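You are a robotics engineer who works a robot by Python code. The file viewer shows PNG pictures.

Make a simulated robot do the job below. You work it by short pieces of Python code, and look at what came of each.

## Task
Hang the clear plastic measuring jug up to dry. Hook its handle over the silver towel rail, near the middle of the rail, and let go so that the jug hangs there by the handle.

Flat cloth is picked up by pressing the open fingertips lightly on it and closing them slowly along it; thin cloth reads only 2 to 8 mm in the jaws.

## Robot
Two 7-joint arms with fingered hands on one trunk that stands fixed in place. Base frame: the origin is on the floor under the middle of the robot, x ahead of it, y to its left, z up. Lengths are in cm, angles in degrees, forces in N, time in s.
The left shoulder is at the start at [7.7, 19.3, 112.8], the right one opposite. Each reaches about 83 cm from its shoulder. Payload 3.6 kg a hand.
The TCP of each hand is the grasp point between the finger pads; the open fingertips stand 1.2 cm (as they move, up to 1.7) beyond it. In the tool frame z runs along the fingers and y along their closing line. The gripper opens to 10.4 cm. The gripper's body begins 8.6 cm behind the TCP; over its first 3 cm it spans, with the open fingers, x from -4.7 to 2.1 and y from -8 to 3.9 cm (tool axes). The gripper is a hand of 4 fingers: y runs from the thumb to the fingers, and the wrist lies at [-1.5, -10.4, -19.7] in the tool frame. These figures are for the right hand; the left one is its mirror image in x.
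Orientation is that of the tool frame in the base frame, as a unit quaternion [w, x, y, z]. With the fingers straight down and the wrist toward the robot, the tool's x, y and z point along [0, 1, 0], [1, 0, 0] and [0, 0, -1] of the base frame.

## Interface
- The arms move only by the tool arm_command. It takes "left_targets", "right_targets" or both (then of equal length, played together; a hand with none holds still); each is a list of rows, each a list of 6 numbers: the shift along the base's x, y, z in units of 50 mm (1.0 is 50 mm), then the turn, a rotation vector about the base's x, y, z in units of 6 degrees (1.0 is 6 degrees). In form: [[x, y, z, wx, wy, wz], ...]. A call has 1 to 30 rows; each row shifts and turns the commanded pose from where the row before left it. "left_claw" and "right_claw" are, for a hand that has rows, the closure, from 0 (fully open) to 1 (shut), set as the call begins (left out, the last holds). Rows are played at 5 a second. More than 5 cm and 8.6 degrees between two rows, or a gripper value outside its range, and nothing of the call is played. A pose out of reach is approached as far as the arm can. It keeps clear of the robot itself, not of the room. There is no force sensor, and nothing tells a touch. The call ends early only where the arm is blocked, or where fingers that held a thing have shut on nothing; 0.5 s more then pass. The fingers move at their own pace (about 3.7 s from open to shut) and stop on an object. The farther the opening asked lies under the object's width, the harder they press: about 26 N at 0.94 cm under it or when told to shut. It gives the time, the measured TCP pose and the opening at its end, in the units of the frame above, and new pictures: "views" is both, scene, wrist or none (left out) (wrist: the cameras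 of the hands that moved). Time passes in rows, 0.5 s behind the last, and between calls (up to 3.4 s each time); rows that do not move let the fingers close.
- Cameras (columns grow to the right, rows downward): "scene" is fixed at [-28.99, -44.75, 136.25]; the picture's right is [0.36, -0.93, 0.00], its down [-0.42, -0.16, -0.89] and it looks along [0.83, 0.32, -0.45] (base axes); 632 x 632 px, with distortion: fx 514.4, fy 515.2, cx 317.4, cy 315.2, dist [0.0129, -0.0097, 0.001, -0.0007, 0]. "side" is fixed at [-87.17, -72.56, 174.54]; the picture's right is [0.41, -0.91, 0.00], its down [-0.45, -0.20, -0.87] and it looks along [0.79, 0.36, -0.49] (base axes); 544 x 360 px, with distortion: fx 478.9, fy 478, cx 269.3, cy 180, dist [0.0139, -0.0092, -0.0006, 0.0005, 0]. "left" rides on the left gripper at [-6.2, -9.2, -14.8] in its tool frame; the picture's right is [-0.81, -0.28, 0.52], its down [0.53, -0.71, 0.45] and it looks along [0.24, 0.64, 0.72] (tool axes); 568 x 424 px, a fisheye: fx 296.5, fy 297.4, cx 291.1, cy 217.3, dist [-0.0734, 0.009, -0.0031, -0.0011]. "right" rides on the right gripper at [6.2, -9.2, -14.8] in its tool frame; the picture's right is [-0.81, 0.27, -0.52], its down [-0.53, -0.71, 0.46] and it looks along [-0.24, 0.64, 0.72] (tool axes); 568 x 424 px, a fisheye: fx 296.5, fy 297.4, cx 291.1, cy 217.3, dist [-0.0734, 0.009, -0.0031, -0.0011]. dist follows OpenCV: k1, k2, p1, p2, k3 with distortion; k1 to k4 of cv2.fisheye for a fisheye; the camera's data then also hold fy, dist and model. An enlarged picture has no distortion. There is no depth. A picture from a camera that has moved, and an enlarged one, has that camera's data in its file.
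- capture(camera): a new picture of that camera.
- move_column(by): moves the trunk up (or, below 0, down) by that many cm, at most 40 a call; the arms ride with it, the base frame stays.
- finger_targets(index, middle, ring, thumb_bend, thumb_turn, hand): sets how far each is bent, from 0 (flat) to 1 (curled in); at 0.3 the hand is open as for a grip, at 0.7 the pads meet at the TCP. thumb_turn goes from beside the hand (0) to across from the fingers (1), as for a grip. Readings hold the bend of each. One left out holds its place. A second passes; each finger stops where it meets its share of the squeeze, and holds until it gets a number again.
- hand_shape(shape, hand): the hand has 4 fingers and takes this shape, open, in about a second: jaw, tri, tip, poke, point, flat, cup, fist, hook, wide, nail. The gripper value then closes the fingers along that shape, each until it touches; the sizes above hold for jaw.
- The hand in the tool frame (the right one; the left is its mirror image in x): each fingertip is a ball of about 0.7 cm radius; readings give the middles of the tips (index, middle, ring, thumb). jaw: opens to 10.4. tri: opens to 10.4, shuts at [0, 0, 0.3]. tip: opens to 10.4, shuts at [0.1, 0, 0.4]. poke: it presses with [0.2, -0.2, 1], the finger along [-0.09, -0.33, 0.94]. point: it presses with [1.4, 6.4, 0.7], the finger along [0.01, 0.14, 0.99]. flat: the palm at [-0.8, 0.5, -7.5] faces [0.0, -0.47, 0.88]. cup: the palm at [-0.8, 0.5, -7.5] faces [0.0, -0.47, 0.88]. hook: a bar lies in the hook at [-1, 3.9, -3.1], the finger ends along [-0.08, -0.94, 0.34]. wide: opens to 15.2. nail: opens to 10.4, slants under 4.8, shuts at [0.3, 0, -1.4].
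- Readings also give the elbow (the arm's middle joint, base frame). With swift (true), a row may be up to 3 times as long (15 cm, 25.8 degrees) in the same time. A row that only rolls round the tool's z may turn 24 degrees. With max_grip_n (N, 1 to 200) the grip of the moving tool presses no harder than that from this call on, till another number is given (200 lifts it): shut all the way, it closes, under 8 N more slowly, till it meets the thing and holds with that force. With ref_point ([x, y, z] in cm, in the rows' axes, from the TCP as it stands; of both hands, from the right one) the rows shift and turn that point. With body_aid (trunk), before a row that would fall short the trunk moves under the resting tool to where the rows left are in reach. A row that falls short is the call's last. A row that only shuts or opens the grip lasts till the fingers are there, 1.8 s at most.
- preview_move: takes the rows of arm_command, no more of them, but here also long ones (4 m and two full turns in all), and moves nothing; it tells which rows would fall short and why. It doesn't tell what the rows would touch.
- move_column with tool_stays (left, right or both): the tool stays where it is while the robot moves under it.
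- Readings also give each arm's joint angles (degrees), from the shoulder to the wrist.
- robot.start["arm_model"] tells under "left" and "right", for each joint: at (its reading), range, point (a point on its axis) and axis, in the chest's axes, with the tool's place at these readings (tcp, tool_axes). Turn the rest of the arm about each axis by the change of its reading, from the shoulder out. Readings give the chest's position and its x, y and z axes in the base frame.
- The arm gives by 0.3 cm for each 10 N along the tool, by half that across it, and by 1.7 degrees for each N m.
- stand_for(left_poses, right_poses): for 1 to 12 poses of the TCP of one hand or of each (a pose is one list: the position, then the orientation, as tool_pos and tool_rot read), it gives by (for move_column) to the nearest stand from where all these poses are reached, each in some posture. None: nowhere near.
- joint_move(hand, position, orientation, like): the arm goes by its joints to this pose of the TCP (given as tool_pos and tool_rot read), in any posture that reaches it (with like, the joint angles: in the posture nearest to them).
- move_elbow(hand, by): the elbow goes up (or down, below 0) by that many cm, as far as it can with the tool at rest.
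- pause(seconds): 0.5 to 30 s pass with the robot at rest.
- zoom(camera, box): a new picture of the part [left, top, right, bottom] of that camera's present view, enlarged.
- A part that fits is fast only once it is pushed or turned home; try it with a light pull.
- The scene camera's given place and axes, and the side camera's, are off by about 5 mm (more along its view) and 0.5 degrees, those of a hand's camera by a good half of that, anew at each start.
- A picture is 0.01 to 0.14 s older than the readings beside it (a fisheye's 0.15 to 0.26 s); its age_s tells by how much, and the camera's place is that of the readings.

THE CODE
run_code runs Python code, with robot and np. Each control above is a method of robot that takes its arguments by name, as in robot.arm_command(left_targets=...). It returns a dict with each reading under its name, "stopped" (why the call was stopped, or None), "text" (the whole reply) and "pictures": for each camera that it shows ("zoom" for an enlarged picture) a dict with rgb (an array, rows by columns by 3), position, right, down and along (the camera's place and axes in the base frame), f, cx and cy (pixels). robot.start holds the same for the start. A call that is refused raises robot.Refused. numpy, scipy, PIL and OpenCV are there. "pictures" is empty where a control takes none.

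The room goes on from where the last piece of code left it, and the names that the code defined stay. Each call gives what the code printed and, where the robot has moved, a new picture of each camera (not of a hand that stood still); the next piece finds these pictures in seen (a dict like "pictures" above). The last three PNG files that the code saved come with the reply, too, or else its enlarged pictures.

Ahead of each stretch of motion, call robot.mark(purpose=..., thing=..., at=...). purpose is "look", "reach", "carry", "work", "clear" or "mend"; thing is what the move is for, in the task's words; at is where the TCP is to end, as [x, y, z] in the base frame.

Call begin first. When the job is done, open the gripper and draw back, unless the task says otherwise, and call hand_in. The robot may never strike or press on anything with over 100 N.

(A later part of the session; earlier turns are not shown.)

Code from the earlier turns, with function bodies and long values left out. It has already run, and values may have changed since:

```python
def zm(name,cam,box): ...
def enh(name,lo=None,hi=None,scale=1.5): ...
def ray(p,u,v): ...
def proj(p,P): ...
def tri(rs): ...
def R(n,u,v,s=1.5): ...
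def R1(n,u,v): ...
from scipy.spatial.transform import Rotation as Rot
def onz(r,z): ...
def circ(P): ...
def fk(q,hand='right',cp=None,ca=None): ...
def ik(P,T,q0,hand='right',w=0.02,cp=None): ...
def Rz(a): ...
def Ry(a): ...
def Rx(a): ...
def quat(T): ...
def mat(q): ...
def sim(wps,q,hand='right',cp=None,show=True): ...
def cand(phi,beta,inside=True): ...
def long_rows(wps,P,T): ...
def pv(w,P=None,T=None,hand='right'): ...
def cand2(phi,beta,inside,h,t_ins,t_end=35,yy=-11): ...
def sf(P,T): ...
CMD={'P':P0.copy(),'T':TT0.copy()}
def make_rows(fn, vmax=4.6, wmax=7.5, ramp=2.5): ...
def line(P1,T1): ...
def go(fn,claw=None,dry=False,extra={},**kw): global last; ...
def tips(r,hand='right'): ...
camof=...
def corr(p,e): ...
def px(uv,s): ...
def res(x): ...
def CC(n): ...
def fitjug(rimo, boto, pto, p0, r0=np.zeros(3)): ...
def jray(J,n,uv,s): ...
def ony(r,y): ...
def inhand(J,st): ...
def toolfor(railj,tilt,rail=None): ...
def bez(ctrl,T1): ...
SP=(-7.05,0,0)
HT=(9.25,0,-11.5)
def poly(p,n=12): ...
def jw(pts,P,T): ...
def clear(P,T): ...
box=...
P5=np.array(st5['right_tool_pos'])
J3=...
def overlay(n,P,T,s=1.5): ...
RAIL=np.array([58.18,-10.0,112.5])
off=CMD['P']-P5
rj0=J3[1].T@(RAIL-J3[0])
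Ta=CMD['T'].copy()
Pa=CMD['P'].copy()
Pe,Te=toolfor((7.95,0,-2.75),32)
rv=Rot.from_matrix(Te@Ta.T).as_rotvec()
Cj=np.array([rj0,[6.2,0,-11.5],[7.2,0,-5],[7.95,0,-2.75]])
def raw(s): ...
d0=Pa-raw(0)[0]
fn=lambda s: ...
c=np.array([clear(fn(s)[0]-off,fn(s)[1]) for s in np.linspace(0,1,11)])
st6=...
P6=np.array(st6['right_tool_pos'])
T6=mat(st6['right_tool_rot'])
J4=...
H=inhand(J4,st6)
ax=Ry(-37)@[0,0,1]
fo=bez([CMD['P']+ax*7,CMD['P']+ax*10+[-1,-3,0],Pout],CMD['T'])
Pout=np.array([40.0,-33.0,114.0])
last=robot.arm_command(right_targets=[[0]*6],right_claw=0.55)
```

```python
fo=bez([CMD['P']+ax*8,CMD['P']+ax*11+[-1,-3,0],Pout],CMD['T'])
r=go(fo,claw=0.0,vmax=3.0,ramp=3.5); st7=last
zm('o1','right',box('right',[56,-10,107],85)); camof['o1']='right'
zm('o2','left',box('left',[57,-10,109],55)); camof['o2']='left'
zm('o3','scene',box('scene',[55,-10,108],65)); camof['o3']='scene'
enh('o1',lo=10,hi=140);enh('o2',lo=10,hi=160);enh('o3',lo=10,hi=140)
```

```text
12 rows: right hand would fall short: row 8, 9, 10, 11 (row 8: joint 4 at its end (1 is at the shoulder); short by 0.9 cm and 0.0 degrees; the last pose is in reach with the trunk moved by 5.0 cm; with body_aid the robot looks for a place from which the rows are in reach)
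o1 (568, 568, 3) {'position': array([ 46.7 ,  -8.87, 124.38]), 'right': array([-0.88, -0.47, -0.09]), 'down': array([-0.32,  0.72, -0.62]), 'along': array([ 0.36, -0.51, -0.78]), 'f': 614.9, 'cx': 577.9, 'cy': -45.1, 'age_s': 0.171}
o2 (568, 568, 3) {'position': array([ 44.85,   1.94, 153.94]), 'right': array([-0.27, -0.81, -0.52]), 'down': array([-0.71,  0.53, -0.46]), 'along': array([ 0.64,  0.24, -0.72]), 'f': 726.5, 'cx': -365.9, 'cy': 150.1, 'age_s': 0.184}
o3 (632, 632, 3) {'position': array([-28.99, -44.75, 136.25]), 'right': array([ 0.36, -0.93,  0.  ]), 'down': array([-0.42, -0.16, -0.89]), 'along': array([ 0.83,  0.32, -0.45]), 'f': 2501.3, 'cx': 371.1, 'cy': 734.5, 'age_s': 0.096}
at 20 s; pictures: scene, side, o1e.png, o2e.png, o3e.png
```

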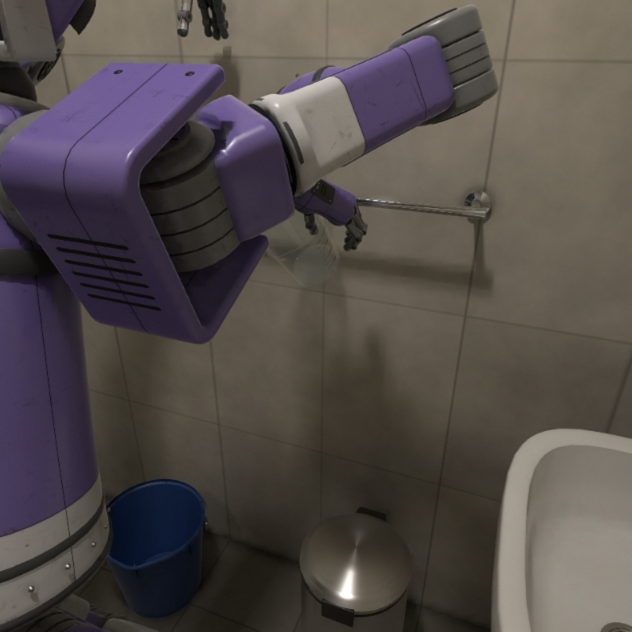

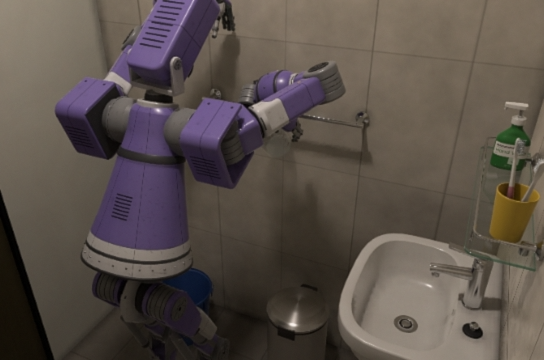

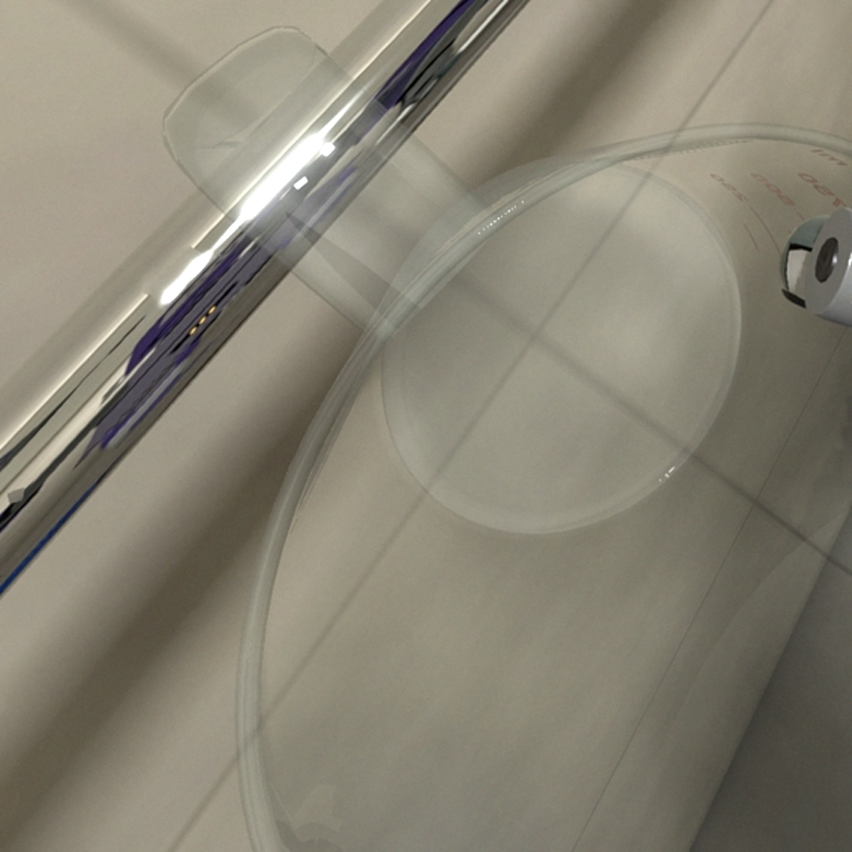

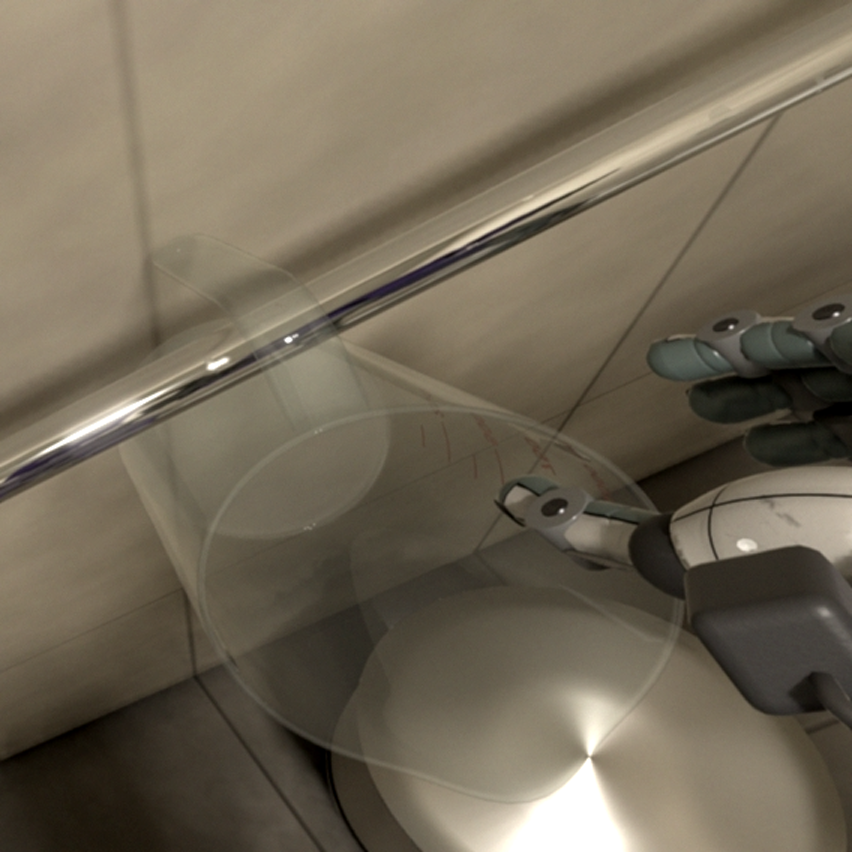

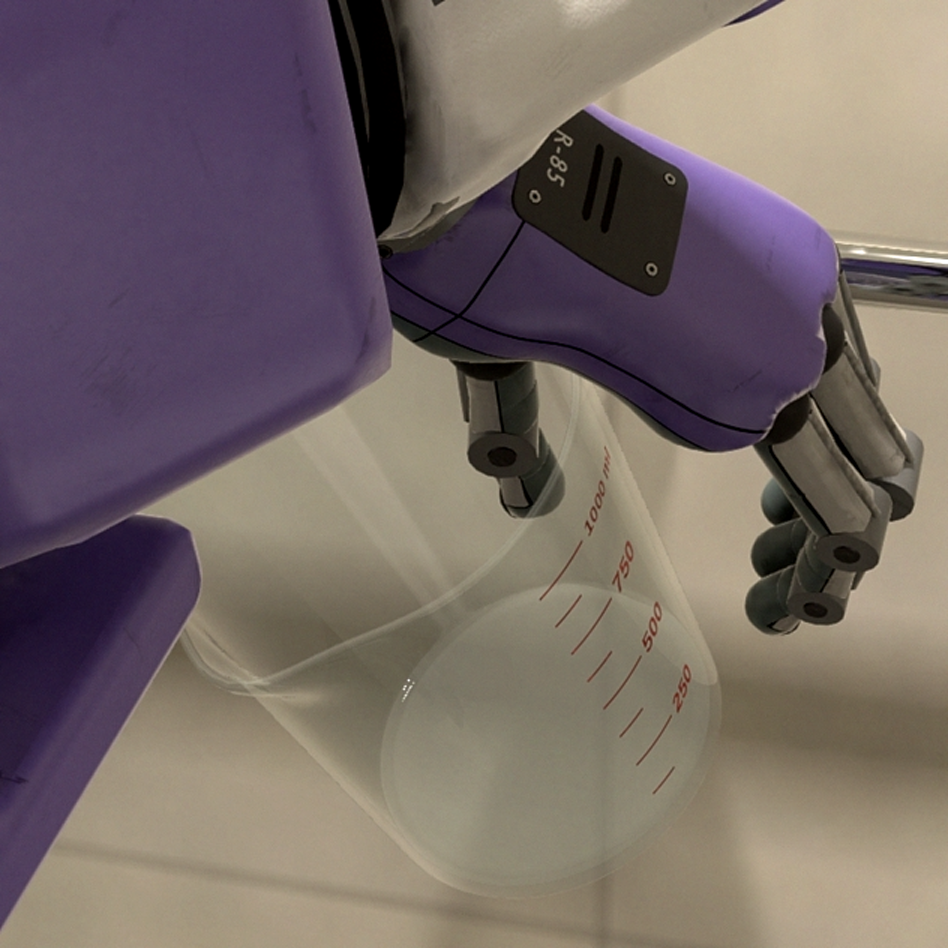

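```python
Pout=np.array([44.5,-33.0,116.5])
robot.mark(purpose='clear',thing='clear plastic measuring jug',at=[float(x) for x in Pout])
fo=bez([CMD['P']+ax*8,CMD['P']+ax*11+[0,-3,0],Pout],CMD['T'])
r=go(fo,claw=0.0,vmax=3.0,ramp=3.5); st7=last
if r:
    zm('o1','right',box('right',[56,-10,107],85)); camof['o1']='right'
    zm('o2','left',box('left',[57,-10,109],55)); camof['o2']='left'
    zm('o3','scene',box('scene',[55,-10,108],65)); camof['o3']='scene'
    enh('o1',lo=10,hi=140);enh('o2',lo=10,hi=160);enh('o3',lo=10,hi=140)
```

```text
11 rows: every row is in reach
time: 23.1
left_tool_pos: [53.95, 8.28, 138.91]
left_tool_rot: [0.0, 0.706, 0.708, -0.001]
left_gripper_width: 10.38
left_shape: jaw
left_bend: [0.3, 0.3, 0.3, 0.3, 0.97]
left_fingertips: [[-0.56, 5.81, 0.31], [1.17, 5.86, 0.41], [2.9, 5.96, -0.09], [0.02, -5.95, 0.26]]
left_joint angles: [126.9, 15.9, -49.4, 71.4, 58.9, -115.0, 41.9]
left_elbow: [32.84, 25.61, 136.98]
right_tool_pos: [44.42, -32.88, 116.11]
right_tool_rot: [-0.072, 0.944, 0.095, 0.308]
right_gripper_width: 10.16
right_shape: jaw
right_bend: [0.3, 0.3, 0.3, 0.32, 0.97]
right_fingertips: [[0.66, 5.78, 0.23], [-1.1, 5.96, 0.36], [-2.66, 5.97, 0.08], [0.02, -6.06, 0.17]]
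right_joint angles: [150.4, 78.9, -120.1, 137.7, -123.5, 93.7, -34.4]
right_elbow: [11.39, -49.57, 130.19]
right joints allow a turn about the tool's z of: [250.0, -90.0]
trunk travel left (down, up): [-48.1, 5.5]
chest position: [2.46, -0.03, 126.28]
chest axes: [[0.9477, 0.0, -0.3191], [0.0, 1.0, 0.0], [0.3191, 0.0, 0.9477]]
cmd [ 44.5 -33.  116.5] rot err [-0.16 -0.16  0.04]
o1 (568, 568, 3) {'position': array([ 38.77, -26.07, 132.36]), 'right': array([-0.87, -0.48, -0.09]), 'down': array([-0.32,  0.71, -0.62]), 'along': array([ 0.36, -0.52, -0.78]), 'f': 331.6, 'cx': 710.8, 'cy': -143.2, 'age_s': 0.185}
o2 (568, 568, 3) {'position': array([ 44.84,   1.95, 153.95]), 'right': array([-0.27, -0.81, -0.52]), 'down': array([-0.71,  0.53, -0.46]), 'along': array([ 0.64,  0.24, -0.72]), 'f': 726.5, 'cx': -365.9, 'cy': 150.1, 'age_s': 0.165}
o3 (632, 632, 3) {'position': array([-28.99, -44.75, 136.25]), 'right': array([ 0.36, -0.93,  0.  ]), 'down': array([-0.42, -0.16, -0.89]), 'along': array([ 0.83,  0.32, -0.45]), 'f': 2501.3, 'cx': 371.1, 'cy': 734.5, 'age_s': 0.077}
at 23 s; pictures: scene, right, side, o1e.png, o2e.png, o3e.png
```

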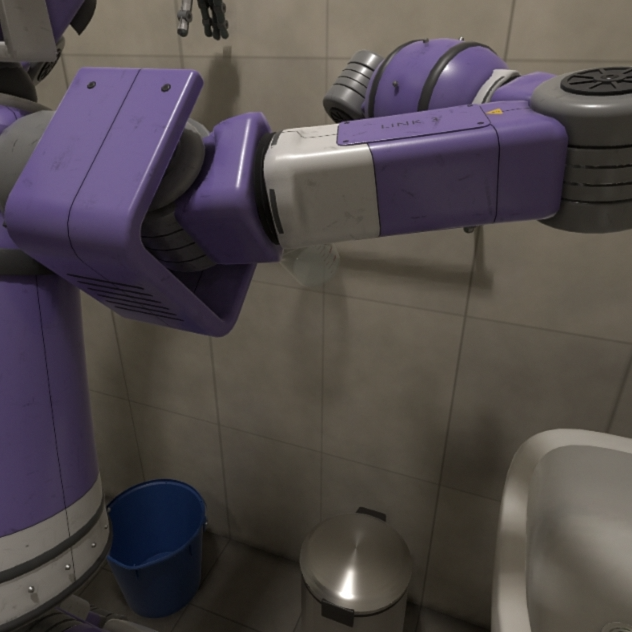

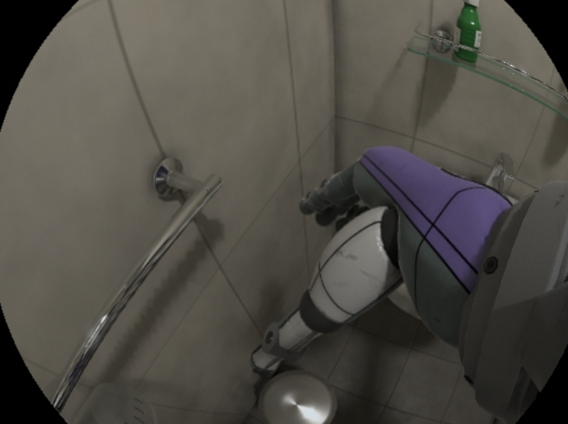

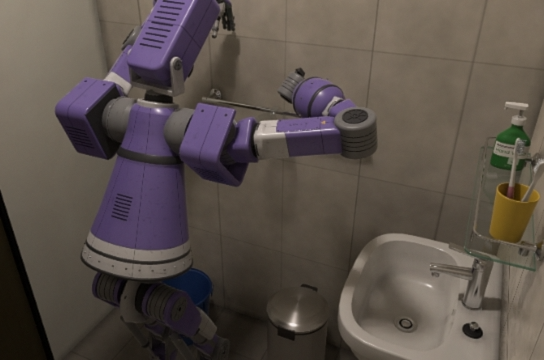

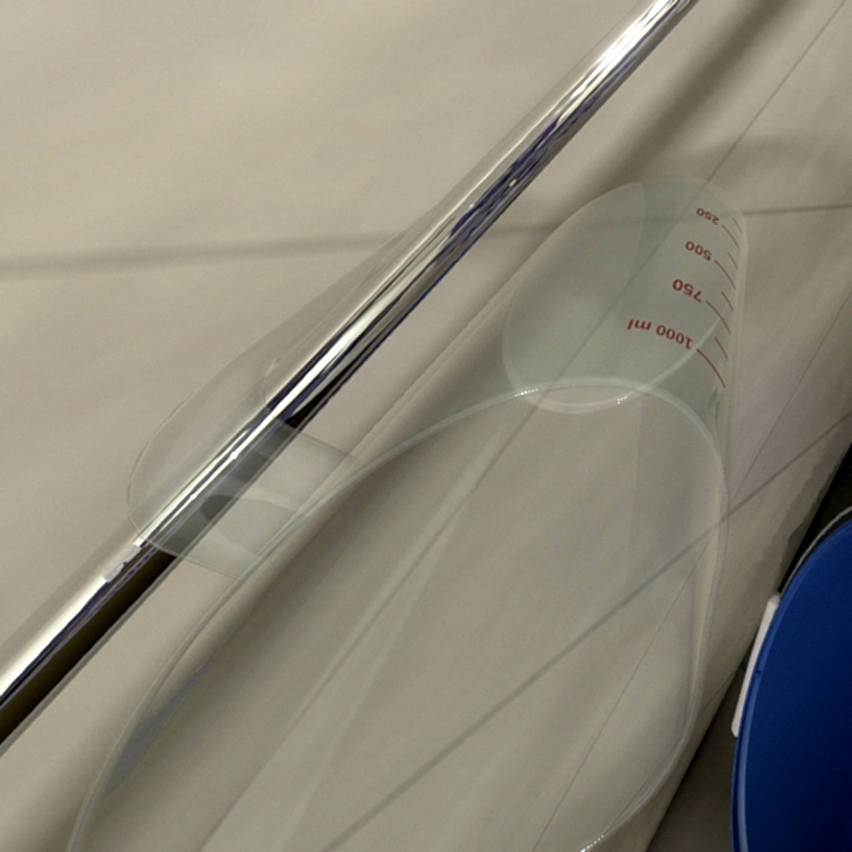

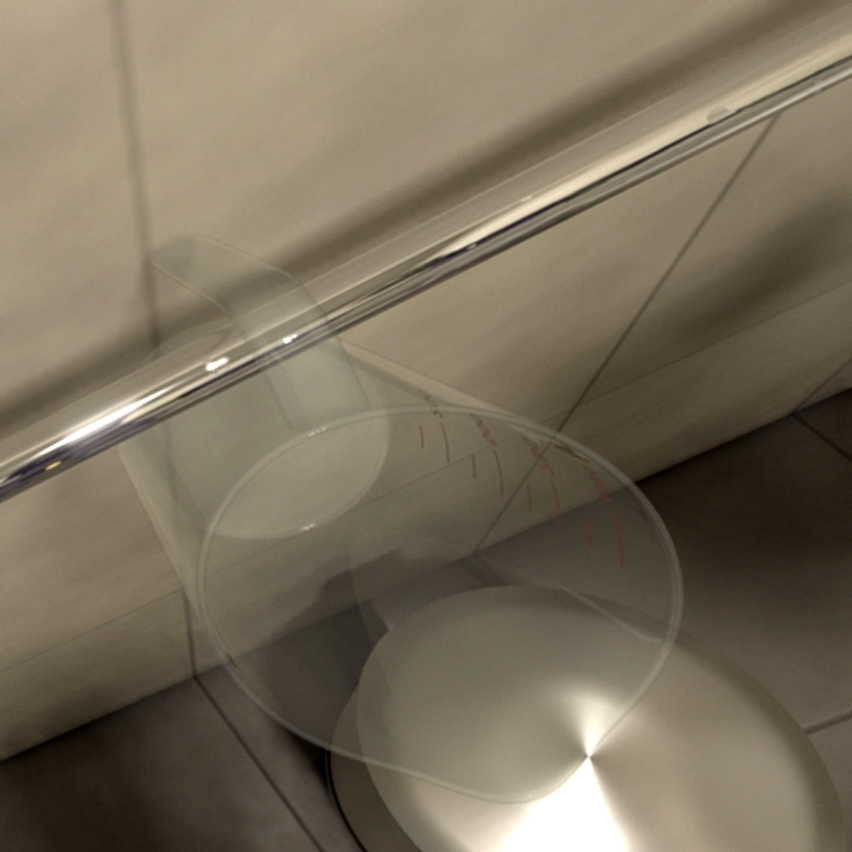

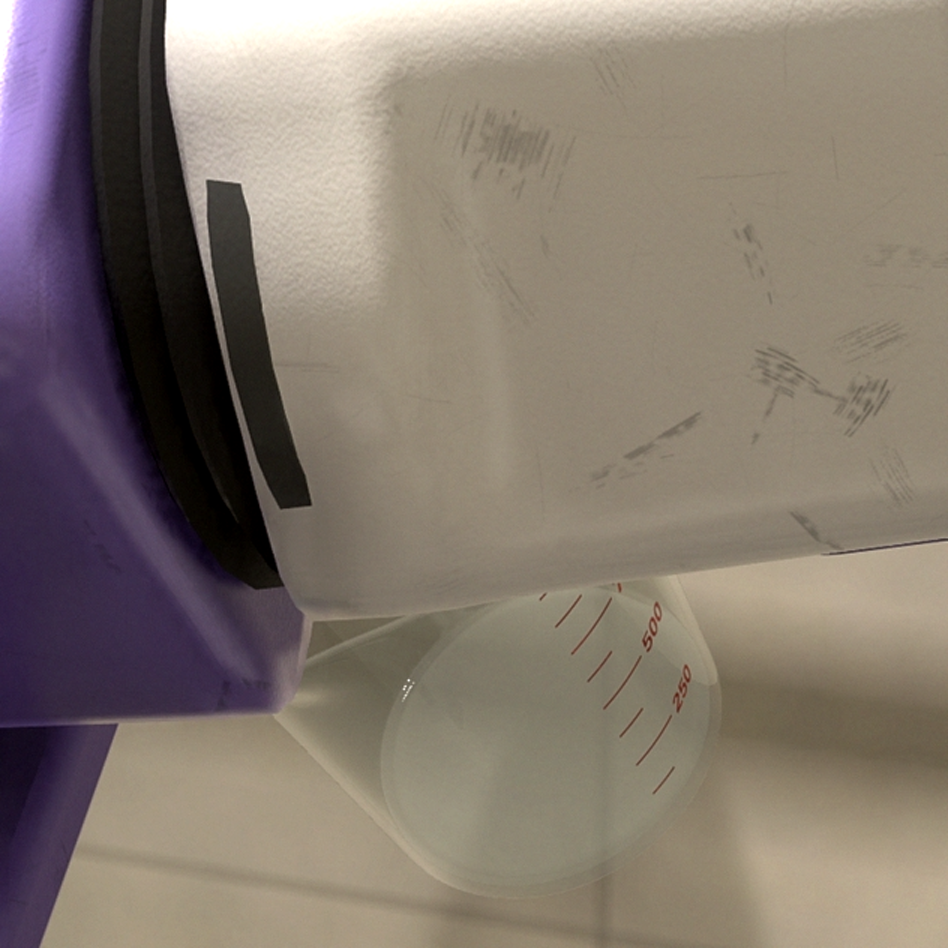

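Request:
hand_in()

```text
Handed in.
```

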